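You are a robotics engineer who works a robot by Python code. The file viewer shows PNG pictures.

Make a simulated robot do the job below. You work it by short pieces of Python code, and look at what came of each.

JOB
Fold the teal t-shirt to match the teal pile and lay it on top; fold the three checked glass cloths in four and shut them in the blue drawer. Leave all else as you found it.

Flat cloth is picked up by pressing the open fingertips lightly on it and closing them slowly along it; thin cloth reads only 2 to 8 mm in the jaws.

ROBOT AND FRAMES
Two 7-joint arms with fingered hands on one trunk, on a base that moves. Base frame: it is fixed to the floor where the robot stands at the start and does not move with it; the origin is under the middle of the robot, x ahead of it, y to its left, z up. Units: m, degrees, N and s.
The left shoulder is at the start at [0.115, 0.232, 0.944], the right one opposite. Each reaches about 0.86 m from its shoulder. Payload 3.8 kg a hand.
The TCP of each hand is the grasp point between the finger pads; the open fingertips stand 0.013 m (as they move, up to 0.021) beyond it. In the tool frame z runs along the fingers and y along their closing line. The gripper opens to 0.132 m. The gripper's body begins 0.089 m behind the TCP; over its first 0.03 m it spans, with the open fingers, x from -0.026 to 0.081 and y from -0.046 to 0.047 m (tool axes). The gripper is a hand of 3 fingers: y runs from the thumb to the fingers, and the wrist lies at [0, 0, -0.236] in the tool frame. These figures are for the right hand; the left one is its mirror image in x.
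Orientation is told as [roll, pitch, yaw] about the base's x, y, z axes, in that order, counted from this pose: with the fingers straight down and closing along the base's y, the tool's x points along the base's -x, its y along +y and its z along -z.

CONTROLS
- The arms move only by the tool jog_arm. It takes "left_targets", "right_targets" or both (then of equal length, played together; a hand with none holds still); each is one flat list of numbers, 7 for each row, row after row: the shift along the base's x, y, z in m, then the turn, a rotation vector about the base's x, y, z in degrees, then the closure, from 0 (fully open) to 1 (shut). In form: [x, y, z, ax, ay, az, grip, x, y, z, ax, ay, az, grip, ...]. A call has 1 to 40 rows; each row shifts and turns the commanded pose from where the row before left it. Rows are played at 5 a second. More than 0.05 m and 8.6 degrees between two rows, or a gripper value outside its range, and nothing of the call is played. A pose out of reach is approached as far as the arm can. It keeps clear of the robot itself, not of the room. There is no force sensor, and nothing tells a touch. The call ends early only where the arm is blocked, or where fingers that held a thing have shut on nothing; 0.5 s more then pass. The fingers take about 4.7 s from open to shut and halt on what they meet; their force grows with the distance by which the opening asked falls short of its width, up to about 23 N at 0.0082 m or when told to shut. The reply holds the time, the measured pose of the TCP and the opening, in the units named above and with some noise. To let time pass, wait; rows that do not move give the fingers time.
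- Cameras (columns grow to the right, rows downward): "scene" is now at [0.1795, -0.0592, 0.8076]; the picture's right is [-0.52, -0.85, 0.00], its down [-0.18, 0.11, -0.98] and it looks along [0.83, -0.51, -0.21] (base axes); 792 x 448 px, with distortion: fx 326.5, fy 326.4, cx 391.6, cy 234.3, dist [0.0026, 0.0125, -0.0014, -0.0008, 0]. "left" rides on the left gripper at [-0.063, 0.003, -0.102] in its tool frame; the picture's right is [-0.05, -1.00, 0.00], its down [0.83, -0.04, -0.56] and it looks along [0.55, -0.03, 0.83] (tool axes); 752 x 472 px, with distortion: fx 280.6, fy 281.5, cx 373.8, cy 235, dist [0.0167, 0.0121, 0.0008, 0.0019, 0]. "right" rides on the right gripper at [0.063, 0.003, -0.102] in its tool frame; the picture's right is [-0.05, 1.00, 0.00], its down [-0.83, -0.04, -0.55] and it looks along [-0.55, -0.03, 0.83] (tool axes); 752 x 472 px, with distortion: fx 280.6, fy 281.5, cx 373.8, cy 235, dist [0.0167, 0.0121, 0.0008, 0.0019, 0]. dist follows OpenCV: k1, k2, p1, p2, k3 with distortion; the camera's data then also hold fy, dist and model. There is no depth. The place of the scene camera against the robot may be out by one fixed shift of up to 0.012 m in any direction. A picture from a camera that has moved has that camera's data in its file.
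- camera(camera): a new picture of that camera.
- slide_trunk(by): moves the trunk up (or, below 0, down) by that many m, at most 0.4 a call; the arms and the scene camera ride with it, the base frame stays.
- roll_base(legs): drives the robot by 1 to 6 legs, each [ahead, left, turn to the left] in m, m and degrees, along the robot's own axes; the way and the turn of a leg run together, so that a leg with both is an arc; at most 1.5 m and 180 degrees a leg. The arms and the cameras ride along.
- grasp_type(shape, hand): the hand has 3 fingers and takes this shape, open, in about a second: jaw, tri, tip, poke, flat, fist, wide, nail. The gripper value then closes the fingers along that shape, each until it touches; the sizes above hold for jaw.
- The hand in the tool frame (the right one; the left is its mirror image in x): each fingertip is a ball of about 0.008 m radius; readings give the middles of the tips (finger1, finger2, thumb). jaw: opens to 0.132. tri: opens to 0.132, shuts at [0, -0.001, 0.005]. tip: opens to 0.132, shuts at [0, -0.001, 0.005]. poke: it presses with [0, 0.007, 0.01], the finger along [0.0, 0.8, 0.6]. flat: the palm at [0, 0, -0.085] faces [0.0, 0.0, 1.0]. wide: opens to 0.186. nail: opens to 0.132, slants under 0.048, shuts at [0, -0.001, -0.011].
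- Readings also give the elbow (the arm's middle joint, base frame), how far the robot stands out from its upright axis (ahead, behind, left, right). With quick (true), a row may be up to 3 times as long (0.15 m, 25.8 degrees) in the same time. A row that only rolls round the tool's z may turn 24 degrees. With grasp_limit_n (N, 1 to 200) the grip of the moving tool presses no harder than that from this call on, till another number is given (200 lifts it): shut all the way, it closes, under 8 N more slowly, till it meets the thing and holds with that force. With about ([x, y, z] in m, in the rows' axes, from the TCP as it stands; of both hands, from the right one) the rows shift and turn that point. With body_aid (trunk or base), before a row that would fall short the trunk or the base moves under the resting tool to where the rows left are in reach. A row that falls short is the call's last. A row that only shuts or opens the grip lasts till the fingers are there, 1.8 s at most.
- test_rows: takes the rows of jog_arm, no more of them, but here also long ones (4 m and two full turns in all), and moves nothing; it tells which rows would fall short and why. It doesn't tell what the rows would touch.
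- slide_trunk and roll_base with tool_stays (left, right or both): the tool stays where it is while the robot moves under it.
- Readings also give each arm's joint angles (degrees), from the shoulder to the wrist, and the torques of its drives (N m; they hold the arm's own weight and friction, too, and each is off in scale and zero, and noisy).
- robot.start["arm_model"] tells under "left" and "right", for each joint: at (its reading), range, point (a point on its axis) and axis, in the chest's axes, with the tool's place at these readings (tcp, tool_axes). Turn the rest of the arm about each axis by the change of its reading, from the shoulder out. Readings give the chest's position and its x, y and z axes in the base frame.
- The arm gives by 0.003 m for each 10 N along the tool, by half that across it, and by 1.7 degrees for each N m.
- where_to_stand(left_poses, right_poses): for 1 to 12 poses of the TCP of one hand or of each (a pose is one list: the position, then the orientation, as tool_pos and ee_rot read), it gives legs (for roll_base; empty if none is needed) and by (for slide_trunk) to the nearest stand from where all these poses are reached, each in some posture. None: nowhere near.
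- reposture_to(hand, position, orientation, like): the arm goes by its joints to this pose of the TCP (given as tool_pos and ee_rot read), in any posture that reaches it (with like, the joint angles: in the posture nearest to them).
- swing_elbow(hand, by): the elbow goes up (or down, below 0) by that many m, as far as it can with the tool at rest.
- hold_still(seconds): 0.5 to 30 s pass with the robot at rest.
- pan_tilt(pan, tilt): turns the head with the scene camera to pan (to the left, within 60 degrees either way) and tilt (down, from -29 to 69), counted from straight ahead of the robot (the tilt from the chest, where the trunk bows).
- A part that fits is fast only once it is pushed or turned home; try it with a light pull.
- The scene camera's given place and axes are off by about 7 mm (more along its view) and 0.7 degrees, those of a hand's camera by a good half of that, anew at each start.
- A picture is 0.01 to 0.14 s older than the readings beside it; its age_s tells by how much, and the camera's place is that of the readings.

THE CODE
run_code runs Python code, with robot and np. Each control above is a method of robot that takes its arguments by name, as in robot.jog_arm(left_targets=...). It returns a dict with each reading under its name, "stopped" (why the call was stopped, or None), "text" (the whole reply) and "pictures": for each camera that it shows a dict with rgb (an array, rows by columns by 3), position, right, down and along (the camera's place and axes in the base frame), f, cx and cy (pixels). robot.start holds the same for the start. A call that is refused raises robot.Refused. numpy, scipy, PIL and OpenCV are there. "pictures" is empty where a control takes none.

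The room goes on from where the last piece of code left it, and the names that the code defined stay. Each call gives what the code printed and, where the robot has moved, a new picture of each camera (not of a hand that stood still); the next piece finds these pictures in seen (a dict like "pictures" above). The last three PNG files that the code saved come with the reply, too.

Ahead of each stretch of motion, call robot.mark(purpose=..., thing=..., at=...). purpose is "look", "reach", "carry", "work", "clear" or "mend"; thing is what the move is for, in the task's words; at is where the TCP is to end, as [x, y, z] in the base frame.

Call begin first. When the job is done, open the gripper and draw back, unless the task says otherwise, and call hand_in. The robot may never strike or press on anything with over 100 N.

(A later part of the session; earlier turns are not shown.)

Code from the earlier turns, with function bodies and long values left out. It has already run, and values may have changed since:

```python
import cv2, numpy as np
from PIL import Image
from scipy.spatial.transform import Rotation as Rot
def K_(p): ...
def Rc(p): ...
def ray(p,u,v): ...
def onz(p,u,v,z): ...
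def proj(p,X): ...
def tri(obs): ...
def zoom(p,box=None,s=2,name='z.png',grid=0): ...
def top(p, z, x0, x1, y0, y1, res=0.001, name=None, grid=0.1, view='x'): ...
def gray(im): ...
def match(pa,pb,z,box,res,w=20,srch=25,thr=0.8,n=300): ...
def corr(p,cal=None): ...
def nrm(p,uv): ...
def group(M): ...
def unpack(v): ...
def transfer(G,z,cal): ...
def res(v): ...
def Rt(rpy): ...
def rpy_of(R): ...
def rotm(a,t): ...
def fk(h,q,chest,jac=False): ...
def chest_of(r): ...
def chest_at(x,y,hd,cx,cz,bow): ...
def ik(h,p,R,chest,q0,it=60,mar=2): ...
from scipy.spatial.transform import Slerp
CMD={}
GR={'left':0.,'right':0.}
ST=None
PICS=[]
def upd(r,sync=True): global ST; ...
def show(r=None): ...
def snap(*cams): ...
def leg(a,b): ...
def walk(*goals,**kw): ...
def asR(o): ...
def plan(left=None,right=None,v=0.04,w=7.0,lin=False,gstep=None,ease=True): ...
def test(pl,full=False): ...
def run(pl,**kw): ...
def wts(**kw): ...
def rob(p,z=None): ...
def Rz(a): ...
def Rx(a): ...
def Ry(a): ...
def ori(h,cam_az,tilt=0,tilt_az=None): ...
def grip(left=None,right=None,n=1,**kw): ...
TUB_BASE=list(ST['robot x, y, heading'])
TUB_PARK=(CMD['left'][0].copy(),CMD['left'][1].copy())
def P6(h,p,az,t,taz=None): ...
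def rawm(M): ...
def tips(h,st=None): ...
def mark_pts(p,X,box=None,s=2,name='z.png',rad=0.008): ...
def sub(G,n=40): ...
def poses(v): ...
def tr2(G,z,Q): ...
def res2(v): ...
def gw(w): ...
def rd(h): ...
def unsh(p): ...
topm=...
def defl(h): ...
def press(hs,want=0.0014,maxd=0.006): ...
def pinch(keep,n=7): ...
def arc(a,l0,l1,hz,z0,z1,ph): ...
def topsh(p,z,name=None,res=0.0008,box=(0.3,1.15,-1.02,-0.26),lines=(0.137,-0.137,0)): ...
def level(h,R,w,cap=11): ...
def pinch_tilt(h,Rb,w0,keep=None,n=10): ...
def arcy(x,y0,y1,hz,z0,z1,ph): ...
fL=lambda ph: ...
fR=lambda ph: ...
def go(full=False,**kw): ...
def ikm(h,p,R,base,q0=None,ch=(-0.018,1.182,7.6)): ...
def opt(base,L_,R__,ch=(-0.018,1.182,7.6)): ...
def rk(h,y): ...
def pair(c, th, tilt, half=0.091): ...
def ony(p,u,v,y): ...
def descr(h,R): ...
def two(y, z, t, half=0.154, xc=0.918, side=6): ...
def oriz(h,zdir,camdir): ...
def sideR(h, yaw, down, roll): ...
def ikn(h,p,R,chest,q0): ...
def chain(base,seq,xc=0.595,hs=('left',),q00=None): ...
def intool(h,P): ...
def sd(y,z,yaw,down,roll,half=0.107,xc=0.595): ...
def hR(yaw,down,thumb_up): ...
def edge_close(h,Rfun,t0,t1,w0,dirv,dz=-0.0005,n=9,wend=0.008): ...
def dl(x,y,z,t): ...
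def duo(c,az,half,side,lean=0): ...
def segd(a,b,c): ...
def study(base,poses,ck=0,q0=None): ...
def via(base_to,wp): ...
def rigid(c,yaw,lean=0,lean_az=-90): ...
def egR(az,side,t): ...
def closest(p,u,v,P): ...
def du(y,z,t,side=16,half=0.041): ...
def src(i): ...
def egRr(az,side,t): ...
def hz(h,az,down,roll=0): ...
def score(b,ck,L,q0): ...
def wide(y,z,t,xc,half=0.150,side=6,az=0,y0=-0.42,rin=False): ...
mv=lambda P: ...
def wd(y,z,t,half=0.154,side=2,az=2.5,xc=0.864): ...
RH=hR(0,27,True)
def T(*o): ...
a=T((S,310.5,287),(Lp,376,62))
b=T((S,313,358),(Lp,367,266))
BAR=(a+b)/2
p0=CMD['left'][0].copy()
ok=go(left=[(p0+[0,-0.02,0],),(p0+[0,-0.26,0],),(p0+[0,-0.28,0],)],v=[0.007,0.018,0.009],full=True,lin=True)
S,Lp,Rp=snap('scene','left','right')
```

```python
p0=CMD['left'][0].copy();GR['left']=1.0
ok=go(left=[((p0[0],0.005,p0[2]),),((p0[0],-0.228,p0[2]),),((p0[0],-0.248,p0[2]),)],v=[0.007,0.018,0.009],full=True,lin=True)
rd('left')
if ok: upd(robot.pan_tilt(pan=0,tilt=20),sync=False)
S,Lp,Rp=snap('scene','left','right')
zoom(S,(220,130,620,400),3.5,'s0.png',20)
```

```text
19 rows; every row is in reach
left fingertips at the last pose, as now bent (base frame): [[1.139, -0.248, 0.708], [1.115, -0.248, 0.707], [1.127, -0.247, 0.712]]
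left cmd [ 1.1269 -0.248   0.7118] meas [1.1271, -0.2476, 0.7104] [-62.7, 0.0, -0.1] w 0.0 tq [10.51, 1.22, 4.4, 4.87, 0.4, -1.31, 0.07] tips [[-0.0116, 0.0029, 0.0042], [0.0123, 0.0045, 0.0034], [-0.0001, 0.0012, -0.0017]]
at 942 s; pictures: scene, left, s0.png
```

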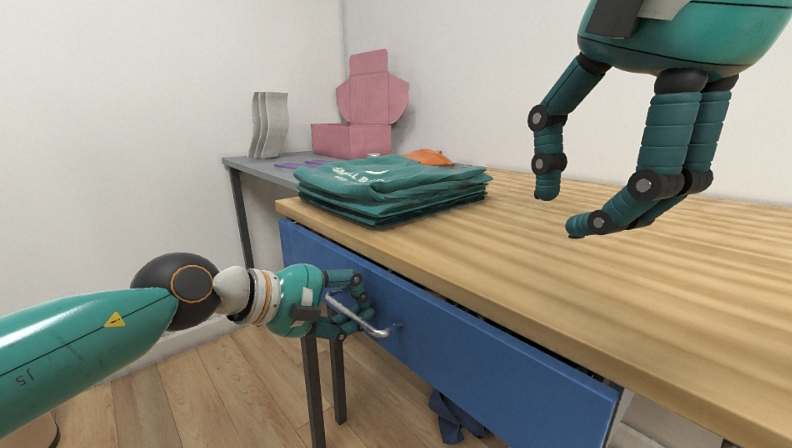

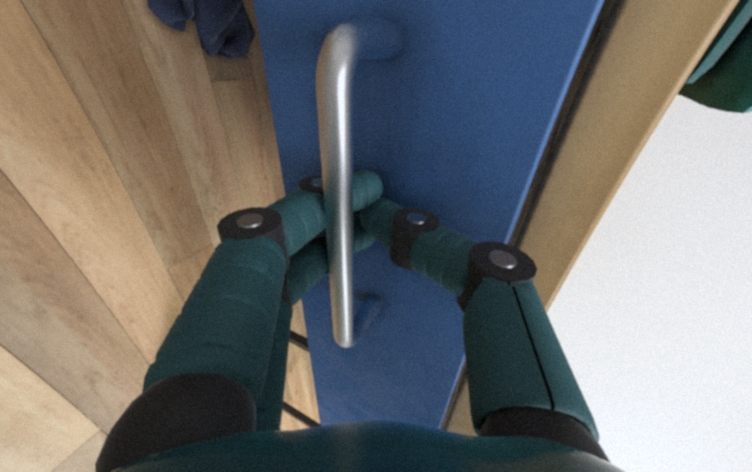

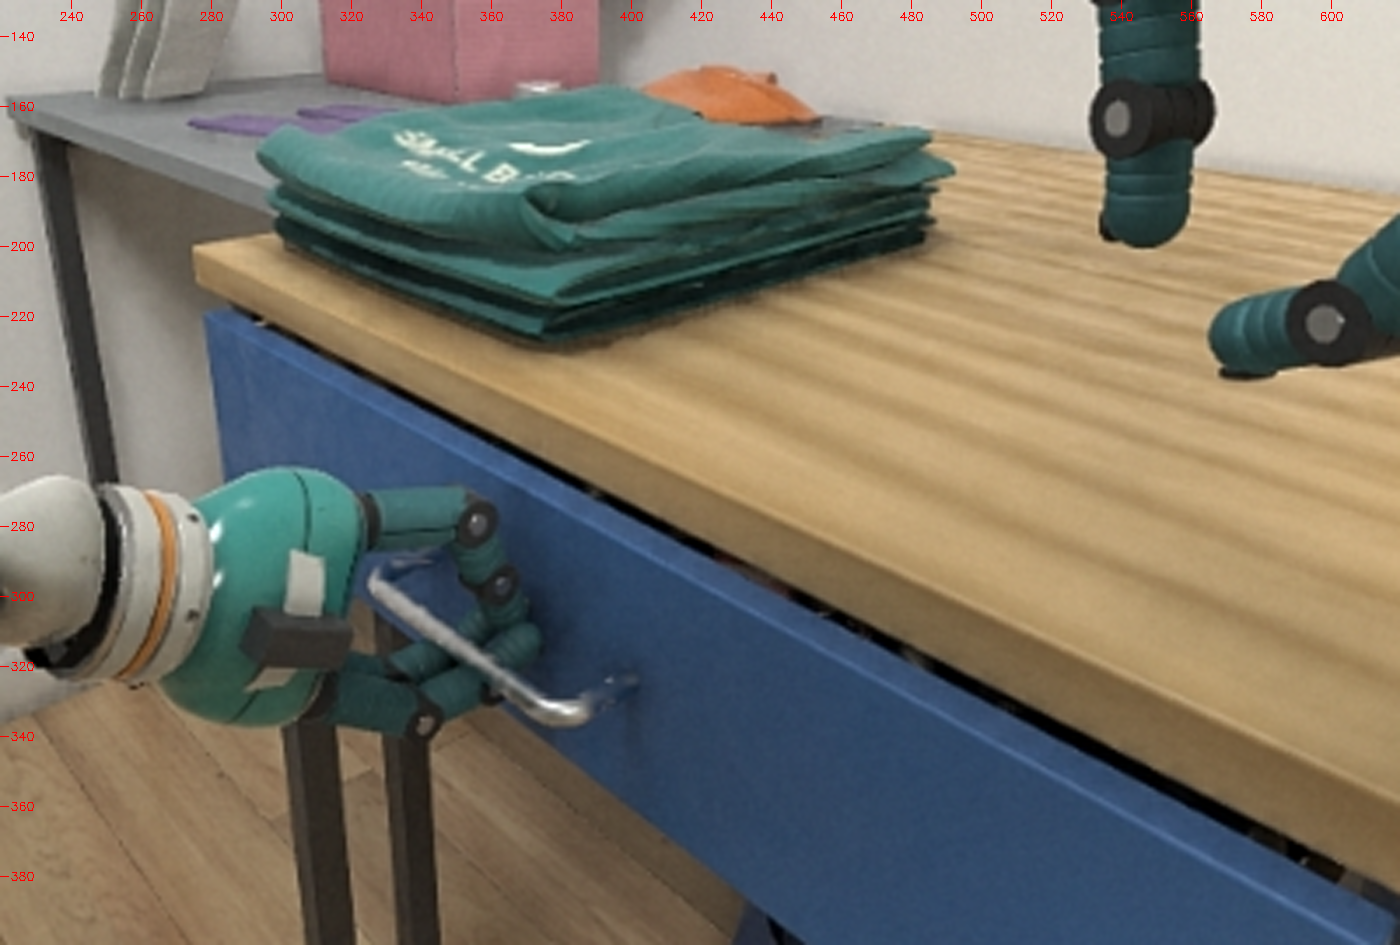

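```python
for y in (-0.264,-0.269,-0.273,-0.277,-0.281,-0.285):
    ok=go(left=[((p0[0],y,p0[2]),)],v=0.006,lin=True)
    lag=ST['left_tool_pos'][1]-CMD['left'][0][1];print(y,'lag %.4f'%lag,ST['left_tool_pos'],ST['left_joint torques'],ST['left_fingertips'])
    if not ok or lag>0.0022: break
S,Lp=snap('scene','left')
zoom(S,(220,130,660,448),3,'s0.png',20)
```

```text
-0.264 lag 0.0005 [1.1271, -0.2635, 0.7114] [10.74, 1.07, 4.17, 5.79, 0.64, -1.55, -0.04] [[-0.012, 0.0037, 0.0038], [0.0128, 0.0036, 0.0036], [-0.0002, 0.0006, 0.0001]]
-0.269 lag 0.0007 [1.1271, -0.2683, 0.7104] [11.18, 1.2, 3.96, 5.29, 0.59, -1.48, -0.03] [[-0.0124, 0.0033, 0.0038], [0.0121, 0.0032, 0.0029], [0.0007, 0.0013, -0.0009]]
-0.273 lag 0.0037 [1.127, -0.2693, 0.7102] [12.12, 0.11, 4.12, 5.2, 0.47, -1.79, 0.01] [[-0.0124, 0.0033, 0.0038], [0.0124, 0.0033, 0.0034], [-0.0003, 0.0006, 0.0001]]
at 944 s; pictures: scene, left, s0.png
```

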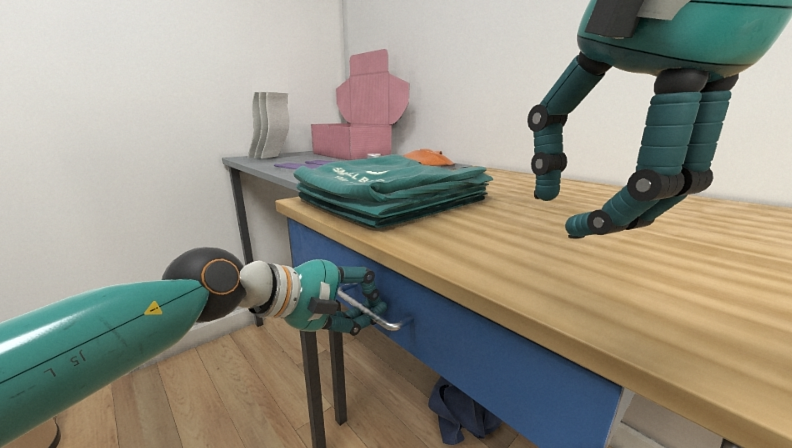

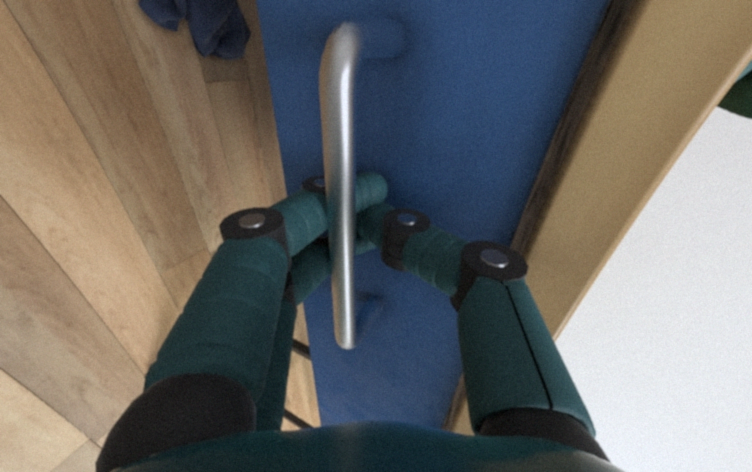

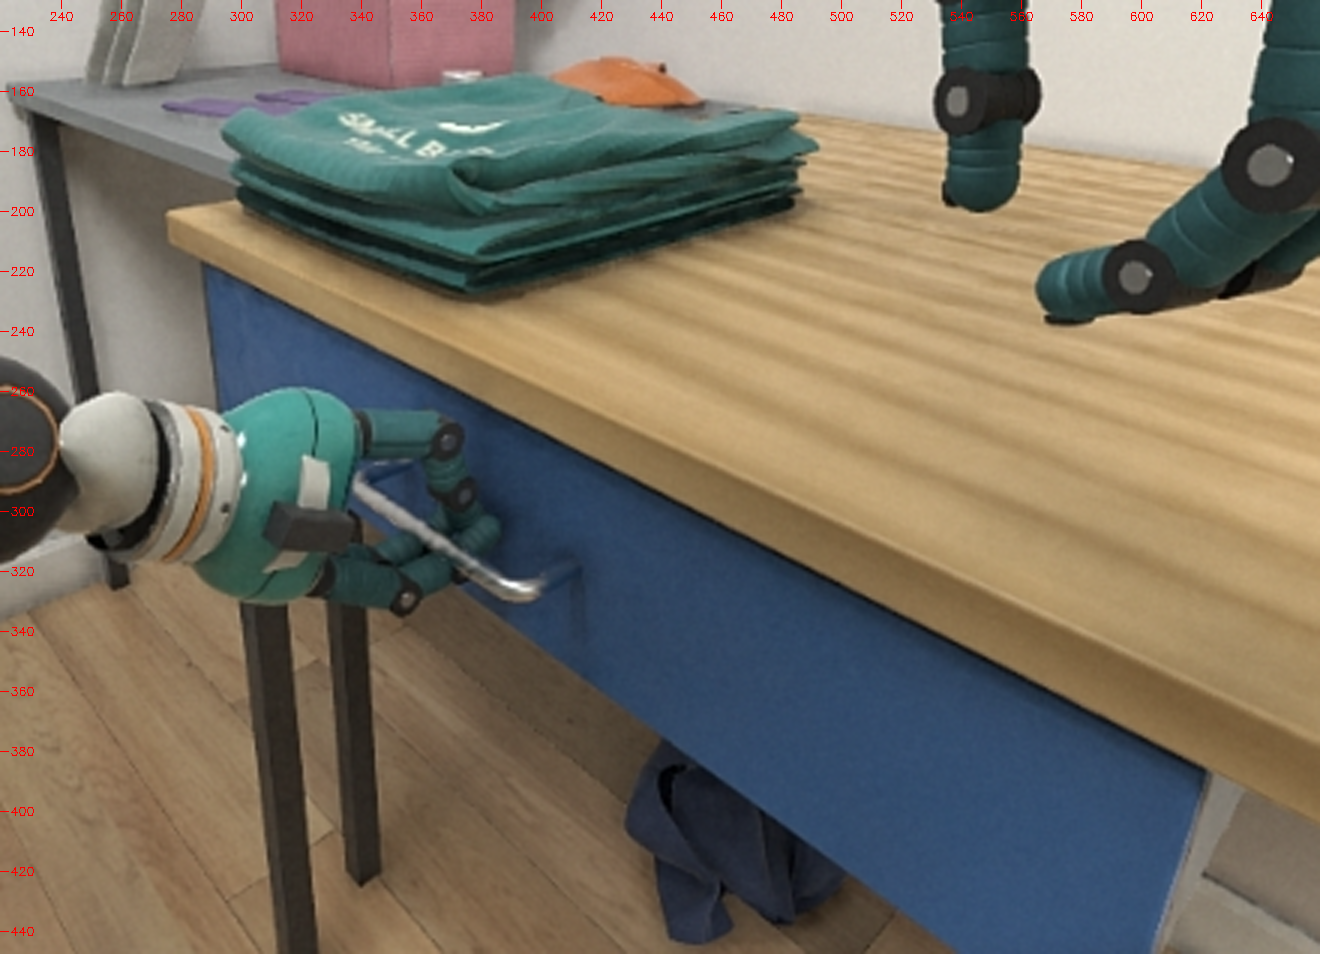

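```python
robot.mark(purpose='clear',thing='blue drawer',at=[1.127,-0.19,0.74])
x_=p0[0]
ok=go(left=[((x_,-0.2645,0.708),None,gw(0.014)),((x_,-0.259,0.704),None,gw(0.028)),((x_,-0.253,0.706),None,gw(0.036)),((x_,-0.243,0.711),None,gw(0.037)),((x_,-0.195,0.736),None,gw(0.038))],v=[0.003,0.003,0.004,0.007,0.018],gstep=0.035,lin=True,full=True)
S,Lp=snap('scene','left');rd('left')
zoom(S,(220,130,660,448),3,'s0.png',20);zoom(Lp,(230,0,530,330),3,'l0.png',20)
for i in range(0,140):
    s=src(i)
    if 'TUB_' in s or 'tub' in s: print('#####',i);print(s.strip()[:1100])
```

```text
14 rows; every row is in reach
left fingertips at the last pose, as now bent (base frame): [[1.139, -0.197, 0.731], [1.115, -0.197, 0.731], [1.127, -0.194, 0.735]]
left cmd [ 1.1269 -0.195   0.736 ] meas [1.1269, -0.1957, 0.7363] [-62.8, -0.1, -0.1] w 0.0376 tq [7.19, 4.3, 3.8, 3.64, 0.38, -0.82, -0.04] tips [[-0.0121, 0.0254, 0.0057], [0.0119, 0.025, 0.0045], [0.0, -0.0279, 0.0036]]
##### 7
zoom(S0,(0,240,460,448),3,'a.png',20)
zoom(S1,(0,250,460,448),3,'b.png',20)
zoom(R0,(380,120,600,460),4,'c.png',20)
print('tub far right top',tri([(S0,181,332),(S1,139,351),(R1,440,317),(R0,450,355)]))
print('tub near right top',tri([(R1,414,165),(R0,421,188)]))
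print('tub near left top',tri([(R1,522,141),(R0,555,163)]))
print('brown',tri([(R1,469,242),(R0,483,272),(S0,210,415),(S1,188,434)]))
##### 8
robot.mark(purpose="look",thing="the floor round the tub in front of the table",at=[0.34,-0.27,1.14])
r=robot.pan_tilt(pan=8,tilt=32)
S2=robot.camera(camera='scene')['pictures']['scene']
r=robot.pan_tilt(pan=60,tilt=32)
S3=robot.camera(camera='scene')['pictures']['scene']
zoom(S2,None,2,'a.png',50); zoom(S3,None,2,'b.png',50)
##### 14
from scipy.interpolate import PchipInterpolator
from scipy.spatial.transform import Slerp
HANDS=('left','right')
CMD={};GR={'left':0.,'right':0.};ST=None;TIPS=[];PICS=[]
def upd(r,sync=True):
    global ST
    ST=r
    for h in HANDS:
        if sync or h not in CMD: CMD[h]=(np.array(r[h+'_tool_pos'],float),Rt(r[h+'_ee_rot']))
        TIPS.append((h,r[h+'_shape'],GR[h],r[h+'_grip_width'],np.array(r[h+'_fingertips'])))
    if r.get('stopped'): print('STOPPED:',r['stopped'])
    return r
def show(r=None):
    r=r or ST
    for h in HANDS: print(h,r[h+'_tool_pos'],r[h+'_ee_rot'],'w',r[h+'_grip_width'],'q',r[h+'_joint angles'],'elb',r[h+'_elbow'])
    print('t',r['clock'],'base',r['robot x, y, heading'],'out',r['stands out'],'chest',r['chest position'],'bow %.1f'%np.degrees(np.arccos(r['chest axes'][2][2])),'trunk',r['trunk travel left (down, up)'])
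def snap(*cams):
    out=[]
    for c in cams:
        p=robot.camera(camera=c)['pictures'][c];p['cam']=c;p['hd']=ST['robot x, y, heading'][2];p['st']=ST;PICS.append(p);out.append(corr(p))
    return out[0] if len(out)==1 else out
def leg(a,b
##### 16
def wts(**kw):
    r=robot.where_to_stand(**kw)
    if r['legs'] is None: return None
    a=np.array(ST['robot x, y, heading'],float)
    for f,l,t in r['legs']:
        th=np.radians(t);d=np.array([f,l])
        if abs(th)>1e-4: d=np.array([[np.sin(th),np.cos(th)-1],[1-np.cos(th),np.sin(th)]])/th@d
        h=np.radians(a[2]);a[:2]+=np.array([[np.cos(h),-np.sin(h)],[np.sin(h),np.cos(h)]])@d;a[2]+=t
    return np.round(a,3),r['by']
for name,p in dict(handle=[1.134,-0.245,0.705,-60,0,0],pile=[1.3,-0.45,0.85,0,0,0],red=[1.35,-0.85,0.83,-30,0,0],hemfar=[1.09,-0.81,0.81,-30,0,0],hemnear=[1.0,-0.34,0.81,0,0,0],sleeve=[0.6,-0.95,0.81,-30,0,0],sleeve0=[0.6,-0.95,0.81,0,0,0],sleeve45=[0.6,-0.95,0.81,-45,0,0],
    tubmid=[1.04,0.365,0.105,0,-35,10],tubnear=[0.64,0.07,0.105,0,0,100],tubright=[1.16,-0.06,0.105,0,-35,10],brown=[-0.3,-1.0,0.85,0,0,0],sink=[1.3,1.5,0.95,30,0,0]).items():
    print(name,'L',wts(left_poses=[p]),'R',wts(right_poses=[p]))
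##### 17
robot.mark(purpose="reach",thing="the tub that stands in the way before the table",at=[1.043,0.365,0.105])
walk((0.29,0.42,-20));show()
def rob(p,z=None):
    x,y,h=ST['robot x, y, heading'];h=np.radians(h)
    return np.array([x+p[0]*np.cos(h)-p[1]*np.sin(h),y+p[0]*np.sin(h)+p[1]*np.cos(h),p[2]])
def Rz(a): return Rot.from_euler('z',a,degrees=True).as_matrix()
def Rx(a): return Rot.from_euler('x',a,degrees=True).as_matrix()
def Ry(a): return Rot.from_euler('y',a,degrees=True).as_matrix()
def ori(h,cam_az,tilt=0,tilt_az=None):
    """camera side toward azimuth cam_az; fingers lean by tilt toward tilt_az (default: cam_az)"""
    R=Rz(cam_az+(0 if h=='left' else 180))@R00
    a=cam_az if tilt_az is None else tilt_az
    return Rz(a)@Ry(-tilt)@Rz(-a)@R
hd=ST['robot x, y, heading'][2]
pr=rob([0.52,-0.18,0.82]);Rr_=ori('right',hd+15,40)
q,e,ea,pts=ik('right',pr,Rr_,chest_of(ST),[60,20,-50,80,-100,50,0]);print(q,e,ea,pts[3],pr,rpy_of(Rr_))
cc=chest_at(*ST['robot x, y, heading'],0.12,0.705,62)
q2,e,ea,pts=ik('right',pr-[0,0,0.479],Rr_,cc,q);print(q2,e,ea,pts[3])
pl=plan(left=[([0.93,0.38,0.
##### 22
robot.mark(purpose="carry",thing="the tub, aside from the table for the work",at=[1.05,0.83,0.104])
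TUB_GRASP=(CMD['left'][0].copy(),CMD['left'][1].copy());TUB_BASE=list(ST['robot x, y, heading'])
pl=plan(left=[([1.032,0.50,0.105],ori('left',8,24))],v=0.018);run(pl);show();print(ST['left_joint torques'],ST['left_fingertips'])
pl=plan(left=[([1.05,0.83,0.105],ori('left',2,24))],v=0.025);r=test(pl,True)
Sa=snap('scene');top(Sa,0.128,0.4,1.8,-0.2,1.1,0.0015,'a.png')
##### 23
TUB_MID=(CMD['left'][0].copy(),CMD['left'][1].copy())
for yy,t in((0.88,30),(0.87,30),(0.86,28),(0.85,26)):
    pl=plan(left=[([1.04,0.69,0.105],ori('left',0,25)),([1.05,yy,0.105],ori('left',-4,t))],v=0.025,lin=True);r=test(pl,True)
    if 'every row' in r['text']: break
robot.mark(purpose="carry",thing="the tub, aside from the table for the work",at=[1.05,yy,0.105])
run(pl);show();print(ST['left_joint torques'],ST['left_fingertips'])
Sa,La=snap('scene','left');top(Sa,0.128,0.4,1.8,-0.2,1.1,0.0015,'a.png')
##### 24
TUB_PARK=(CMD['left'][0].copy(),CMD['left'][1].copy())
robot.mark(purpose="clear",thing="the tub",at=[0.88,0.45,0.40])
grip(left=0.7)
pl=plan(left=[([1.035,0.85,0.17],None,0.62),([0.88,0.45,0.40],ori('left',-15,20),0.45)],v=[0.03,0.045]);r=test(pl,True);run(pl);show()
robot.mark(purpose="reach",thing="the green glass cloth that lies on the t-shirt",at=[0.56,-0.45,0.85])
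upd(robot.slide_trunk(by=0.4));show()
at 947 s; pictures: scene, left, s0.png, l0.png
```

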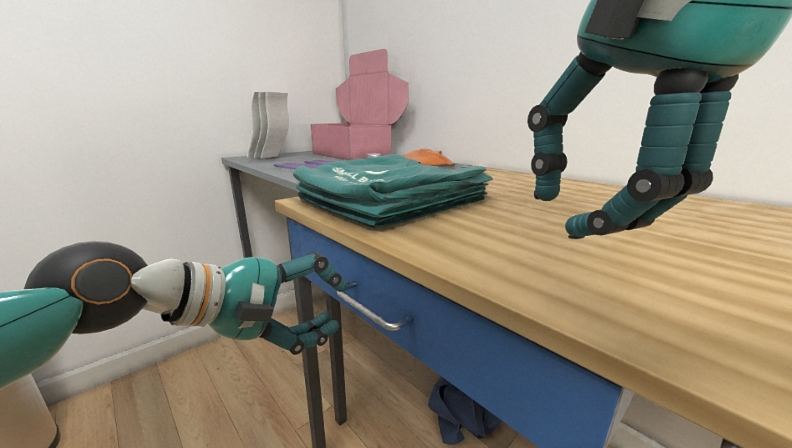

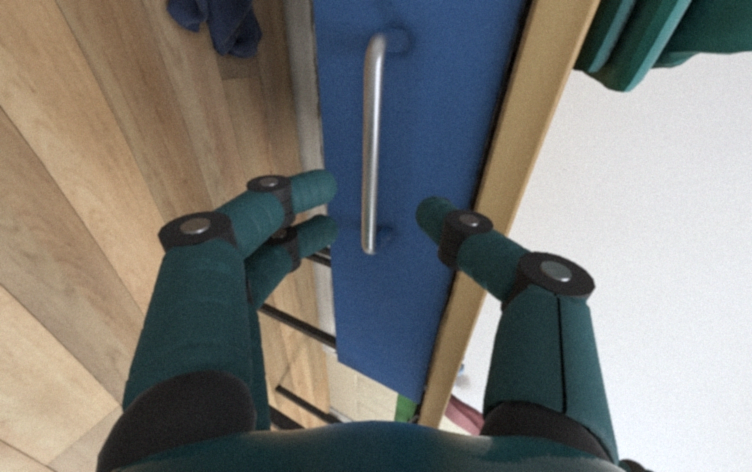

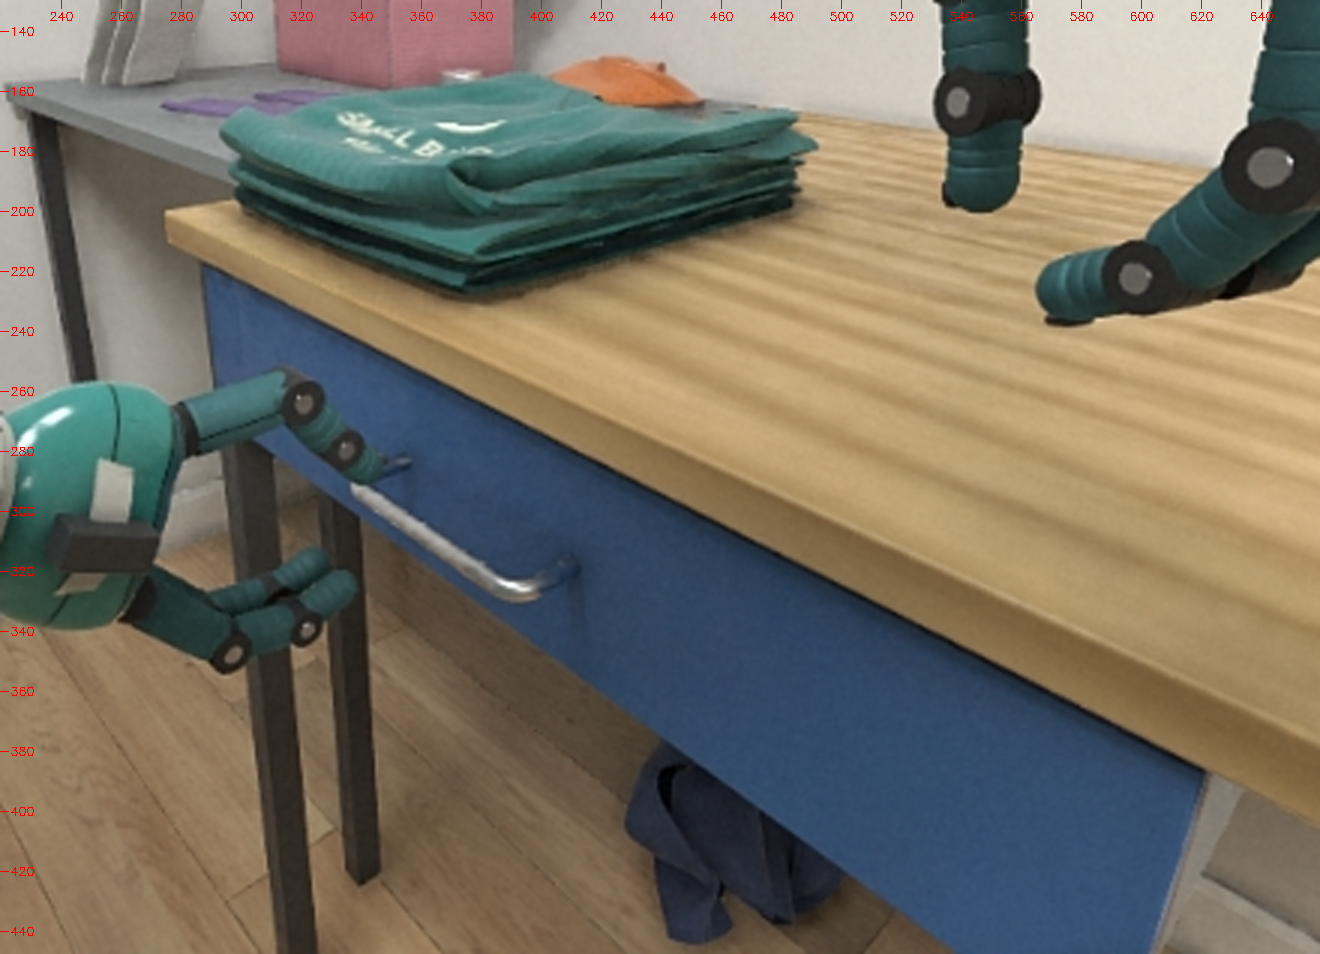

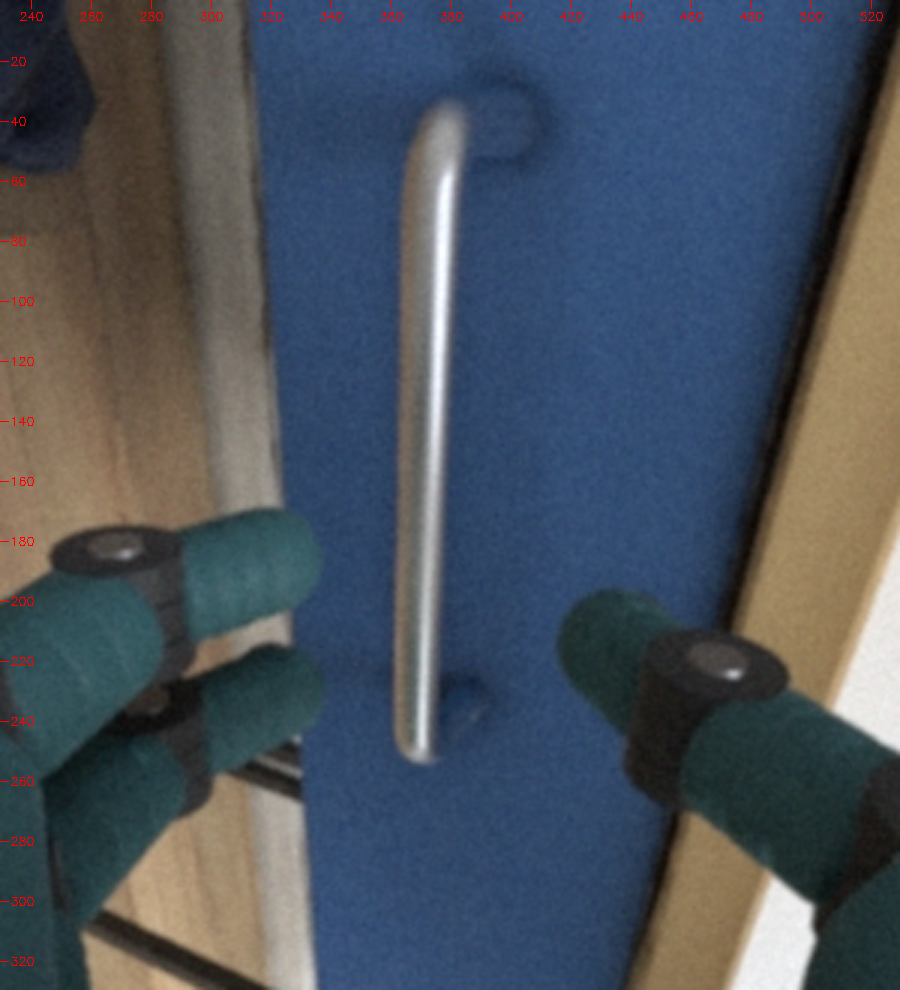

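```python
robot.mark(purpose='reach',thing='the tub, to put it back where it stood',at=[1.05,0.86,0.105])
walk((0.33,0.13,-24),tuple(TUB_BASE));show()
hd=ST['robot x, y, heading'][2]
pr=rob([0.58,-0.17,0.715]);Rr_=ori('right',hd+15,40)
Rl_=ori('left',5,32);pl0=np.array([0.95,0.50,0.73])
SL=Slerp([0,1],Rot.from_matrix([CMD['left'][1],Rl_]))
ok=go(left=[(pl0,Rl_,0.55)],right=[(pr,Rr_,0.55)],v=0.04,full=True)
if ok: upd(robot.pan_tilt(pan=22,tilt=35),sync=False)
show()
S,Lp,Rp=snap('scene','left','right')
top(S,0.128,0.4,1.8,-0.2,1.1,0.0015,'a.png')
```

```text
left [0.8651, 0.2924, 0.7366] [-62.9, -0.1, 21.6] w 0.0372 q [36.3, 30.6, -19.4, 95.9, -121.8, 38.7, -29.4] elb [0.5861, 0.7079, 0.8301]
right [0.6602, 0.1401, 0.9156] [-18.1, 1.4, 91.6] w 0.0283 q [115.3, 71.9, -85.9, 132.3, -99.6, 71.5, 67.0] elb [0.433, -0.1058, 1.198]
t 956.7 base [0.29, 0.4147, -20.2] out [0.61, 0.28, 0.45, 0.51] chest [0.3204, 0.4063, 1.1114] bow 22.5 trunk [-0.41, 0.072]
14 rows; every row is in reach
left fingertips at the last pose, as now bent (base frame): [[0.96, 0.529, 0.732], [0.94, 0.527, 0.719], [0.954, 0.473, 0.726]]
right fingertips at the last pose, as now bent (base frame): [[0.786, 0.032, 0.719], [0.768, 0.034, 0.704], [0.781, 0.078, 0.712]]
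left [0.9496, 0.5007, 0.7295] [0.0, -31.9, 5.0] w 0.0585 q [50.8, 49.4, -32.9, 99.8, -154.5, 83.6, -21.4] elb [0.67, 0.745, 0.918]
right [0.7759, 0.0545, 0.7153] [0.1, 40.0, 174.8] w 0.059 q [97.7, 59.8, -110.2, 106.4, -161.0, 41.7, 9.8] elb [0.4697, -0.094, 1.0939]
t 961.3 base [0.29, 0.4148, -20.2] out [0.62, 0.28, 0.52, 0.5] chest [0.3206, 0.4063, 1.1113] bow 22.5 trunk [-0.41, 0.072]
at 961 s; pictures: scene, right, left, a.png
```

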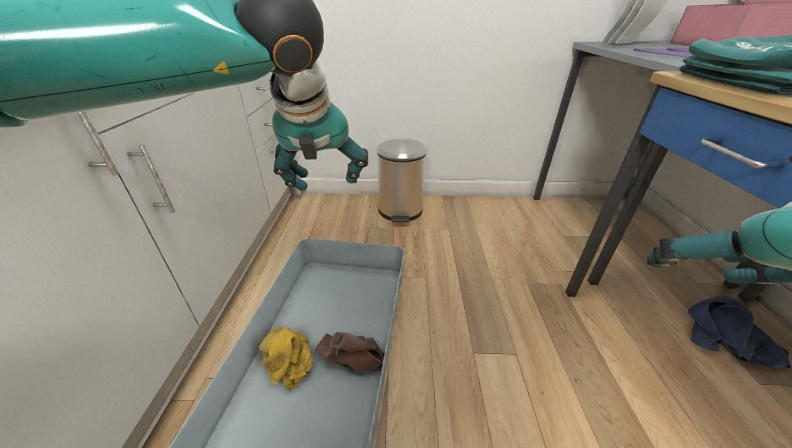

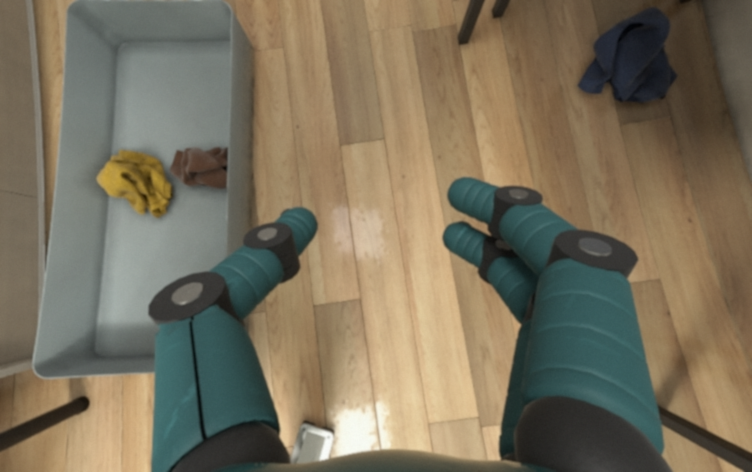

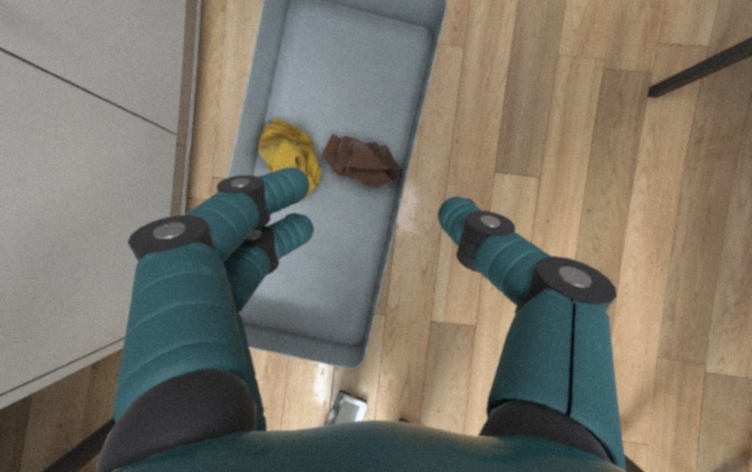

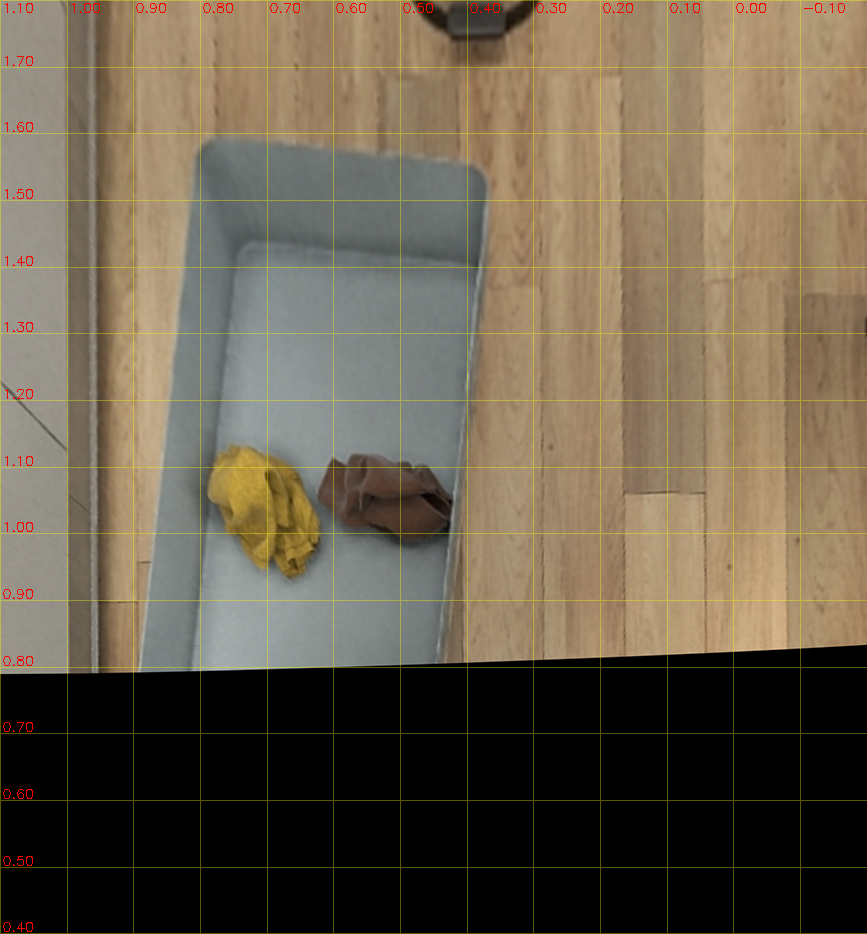

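```python
upd(robot.slide_trunk(by=-0.4));show()
Rk=TUB_PARK[1]
pl=plan(left=[((0.985,0.74,0.27),ori('left',0,30),0.58),((1.018,0.862,0.185),ori('left',-5,29),0.6),((1.047,0.862,0.106),ori('left',-5,29),0.6)],v=[0.04,0.03,0.02]);r=test(pl,True)
```

```text
left [0.9502, 0.5004, 0.33] [0.1, -31.8, 4.9] w 0.0586 q [61.1, 66.4, -29.8, 121.9, -153.8, 88.1, -7.8] elb [0.736, 0.7748, 0.5341]
right [0.776, 0.0543, 0.3153] [-0.2, 39.8, 174.8] w 0.059 q [68.8, 68.5, -50.5, 126.3, -163.3, 64.1, -23.2] elb [0.4218, -0.1471, 0.5462]
t 966.7 base [0.2899, 0.4148, -20.2] out [0.62, 0.3, 0.56, 0.55] chest [0.4144, 0.3719, 0.7155] bow 47.7 trunk [-0.01, 0.472]
17 rows; left hand would fall short: row 17 (row 17: the arm is stretched; short by 0.004 m and 0.0 degrees; no clear posture reaches the last pose from here; it does with the base 0.071 m ahead and 0.071 to the left; with body_aid the robot looks for a place from which the rows are in reach)
left fingertips at the last pose, as now bent (base frame): [[1.063, 0.898, 0.107], [1.042, 0.9, 0.095], [1.045, 0.825, 0.102]]
at 967 s; pictures: scene, right, left
```

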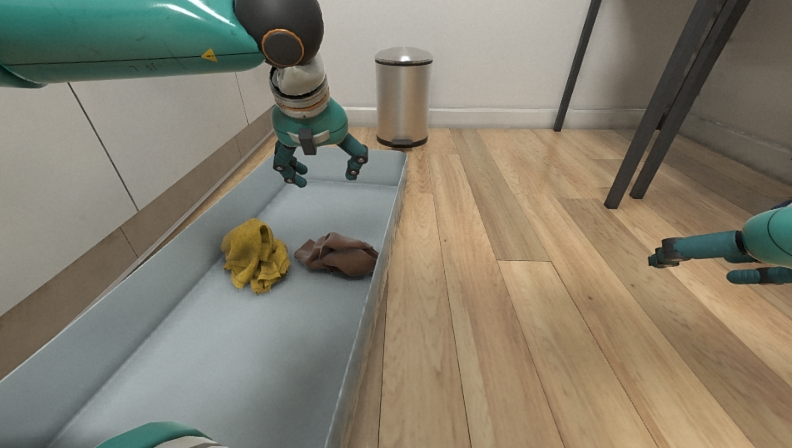

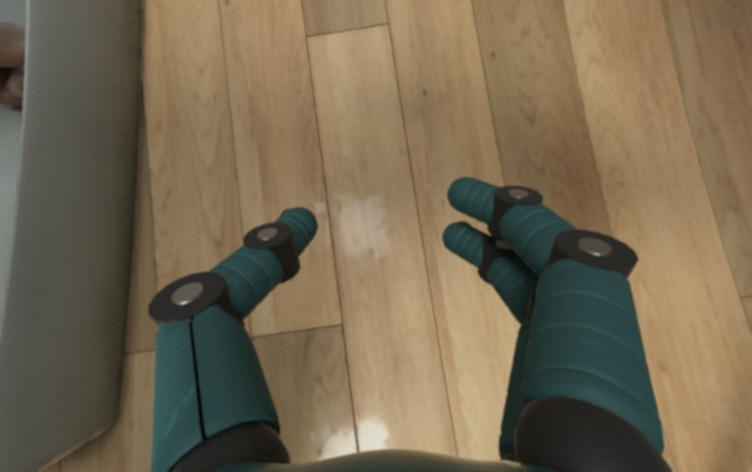

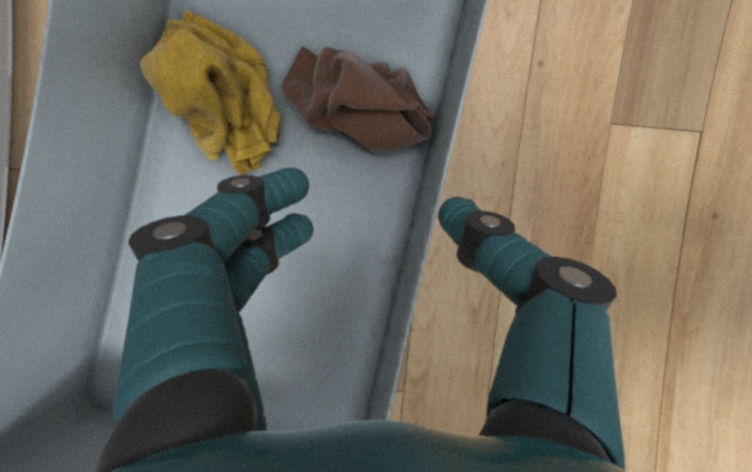

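```python
for t,ta in ((32,-3),(33,0),(35,2)):
    Rk=ori('left',-5,t,ta)
    pl=plan(left=[((0.985,0.74,0.27),ori('left',0,31),0.58),((1.012,0.862,0.185),Rk,0.6),((1.051,0.861,0.107),Rk,0.6)],v=[0.04,0.03,0.02]);r=test(pl,True)
    if 'every row' in r['text']: break
print(t,ta)
ok=go(left=[((0.985,0.74,0.27),ori('left',0,31),0.58),((1.012,0.862,0.185),Rk,0.6)],v=[0.04,0.03])
S,Lp=snap('scene','left');show()
topm(Lp,0.128,(0.90,1.25,0.74,1.0),0.0004,tips('left'),'t.png')
```

```text
17 rows; every row is in reach
left fingertips at the last pose, as now bent (base frame): [[1.066, 0.897, 0.11], [1.046, 0.899, 0.097], [1.05, 0.824, 0.103]]
32 -3
left [1.0119, 0.8621, 0.1843] [1.1, -32.3, -5.1] w 0.0534 q [61.7, 89.7, -78.7, 66.4, -106.2, -4.7, -47.0] elb [0.7279, 0.833, 0.6361]
right [0.7762, 0.0544, 0.3154] [-0.2, 39.8, 174.8] w 0.059 q [68.8, 68.6, -50.6, 126.3, -163.3, 64.0, -23.2] elb [0.4229, -0.1469, 0.5459]
t 970.0 base [0.29, 0.4148, -20.2] out [0.62, 0.3, 0.73, 0.55] chest [0.4145, 0.3719, 0.7155] bow 47.7 trunk [-0.01, 0.472]
at 970 s; pictures: scene, left, t.png
```

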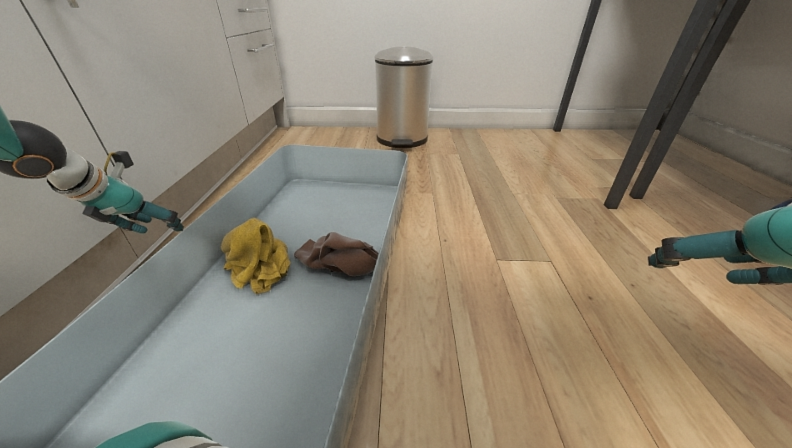

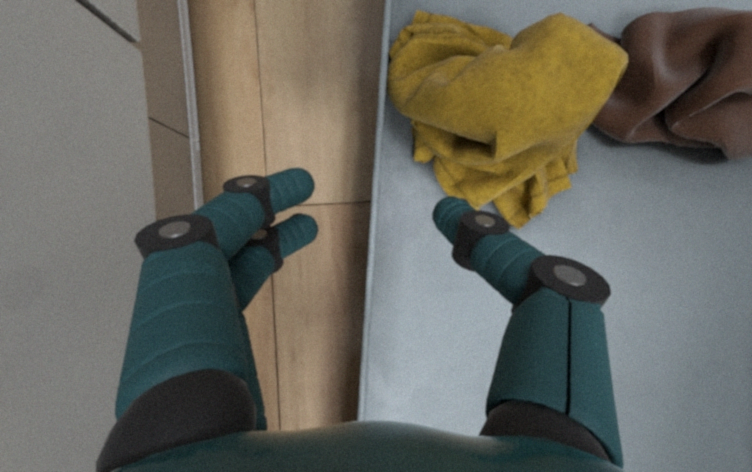

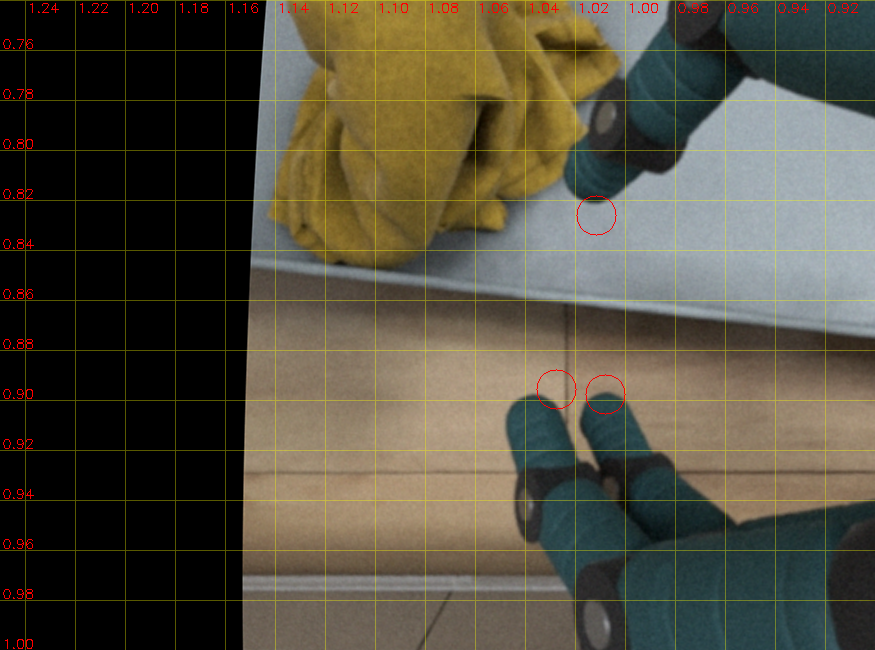

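```python
ok=go(left=[((1.035,0.857,0.14),Rk,0.72),((1.051,0.856,0.107),Rk,0.76)],v=[0.018,0.012],gstep=0.045,full=True)
if ok:
    grip(left=1.0,n=3);grip(left=1.0,n=1);rd('left')
    robot.mark(purpose='carry',thing='the tub, back to where it stood',at=[1.03,0.366,0.105])
    ok=go(left=[((1.049,0.84,0.107),ori('left',-4.5,31.5,-3)),((1.04,0.688,0.107),ori('left',0,29))],v=[0.008,0.02],lin=True,full=True)
rd('left')
S,Lp=snap('scene','left')
top(S,0.128,0.5,1.8,-0.2,1.0,0.0015,'a.png')
```

```text
7 rows; every row is in reach
left fingertips at the last pose, as now bent (base frame): [[1.066, 0.891, 0.11], [1.046, 0.893, 0.097], [1.05, 0.821, 0.103]]
left cmd [1.051 0.856 0.107] meas [1.0513, 0.8559, 0.1066] [1.2, -32.3, -5.2] w 0.0085 tq [5.09, 16.04, -0.3, -3.01, 0.27, -0.05, -0.08] tips [[-0.0116, 0.0078, 0.0031], [0.0116, 0.0094, 0.0044], [0.0003, -0.0077, 0.0011]]
11 rows; every row is in reach
left fingertips at the last pose, as now bent (base frame): [[1.052, 0.697, 0.11], [1.032, 0.698, 0.097], [1.041, 0.682, 0.106]]
left cmd [1.04  0.688 0.107] meas [1.0409, 0.6886, 0.1057] [-0.1, -29.2, 0.1] w 0.0081 tq [6.91, 13.72, 6.25, 0.74, -0.09, -0.95, 0.03] tips [[-0.0116, 0.0078, 0.0031], [0.0116, 0.0094, 0.0044], [0.0003, -0.0077, 0.0011]]
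at 977 s; pictures: scene, left, a.png
```

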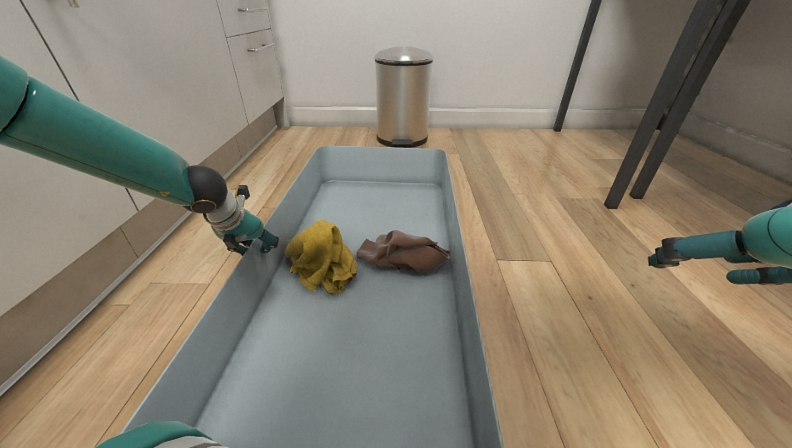

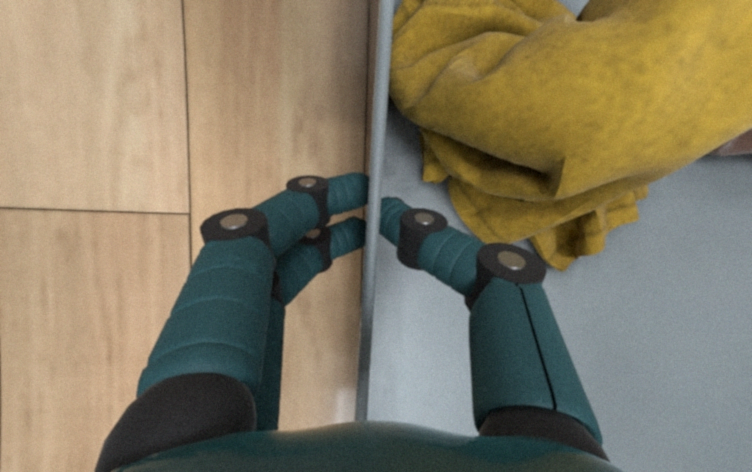

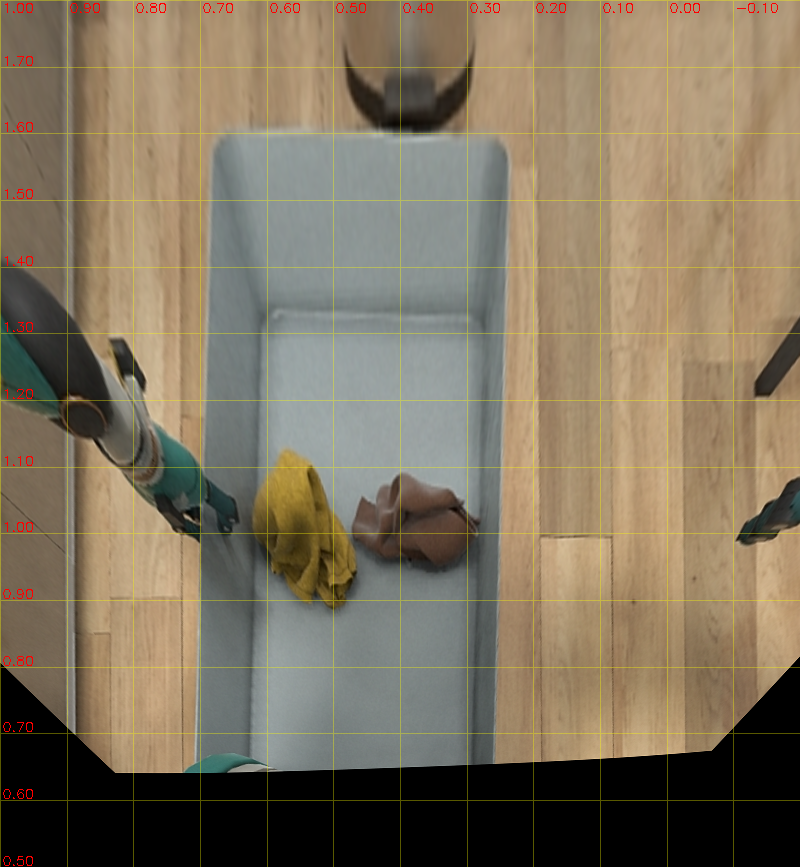

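```python
ok=go(left=[((1.033,0.50,0.106),ori('left',7.5,26)),((1.031,0.385,0.105),ori('left',11,24.5)),((1.031,0.366,0.105),ori('left',11.5,24))],v=[0.02,0.018,0.009],lin=True,full=True)
rd('left')
upd(robot.pan_tilt(pan=0,tilt=33),sync=False)
S,Lp,Rp=snap('scene','left','right')
S_old=corr(PICS[9])
a=top(S_old,0.128,0.5,1.8,-0.3,0.7,0.0015);b=top(S,0.128,0.5,1.8,-0.3,0.7,0.0015)
Image.fromarray(np.hstack([a,b])).save('a.png')
```

```text
19 rows; every row is in reach
left fingertips at the last pose, as now bent (base frame): [[1.042, 0.377, 0.107], [1.021, 0.374, 0.096], [1.033, 0.36, 0.104]]
left cmd [1.031 0.366 0.105] meas [1.0317, 0.3661, 0.1048] [-0.1, -24.5, 11.5] w 0.0074 tq [11.1, 2.66, 3.56, 2.4, 0.1, -0.49, -0.01] tips [[-0.0116, 0.0078, 0.0031], [0.0128, 0.0083, 0.0039], [0.0005, -0.007, 0.0029]]
at 982 s; pictures: scene, left, a.png
```

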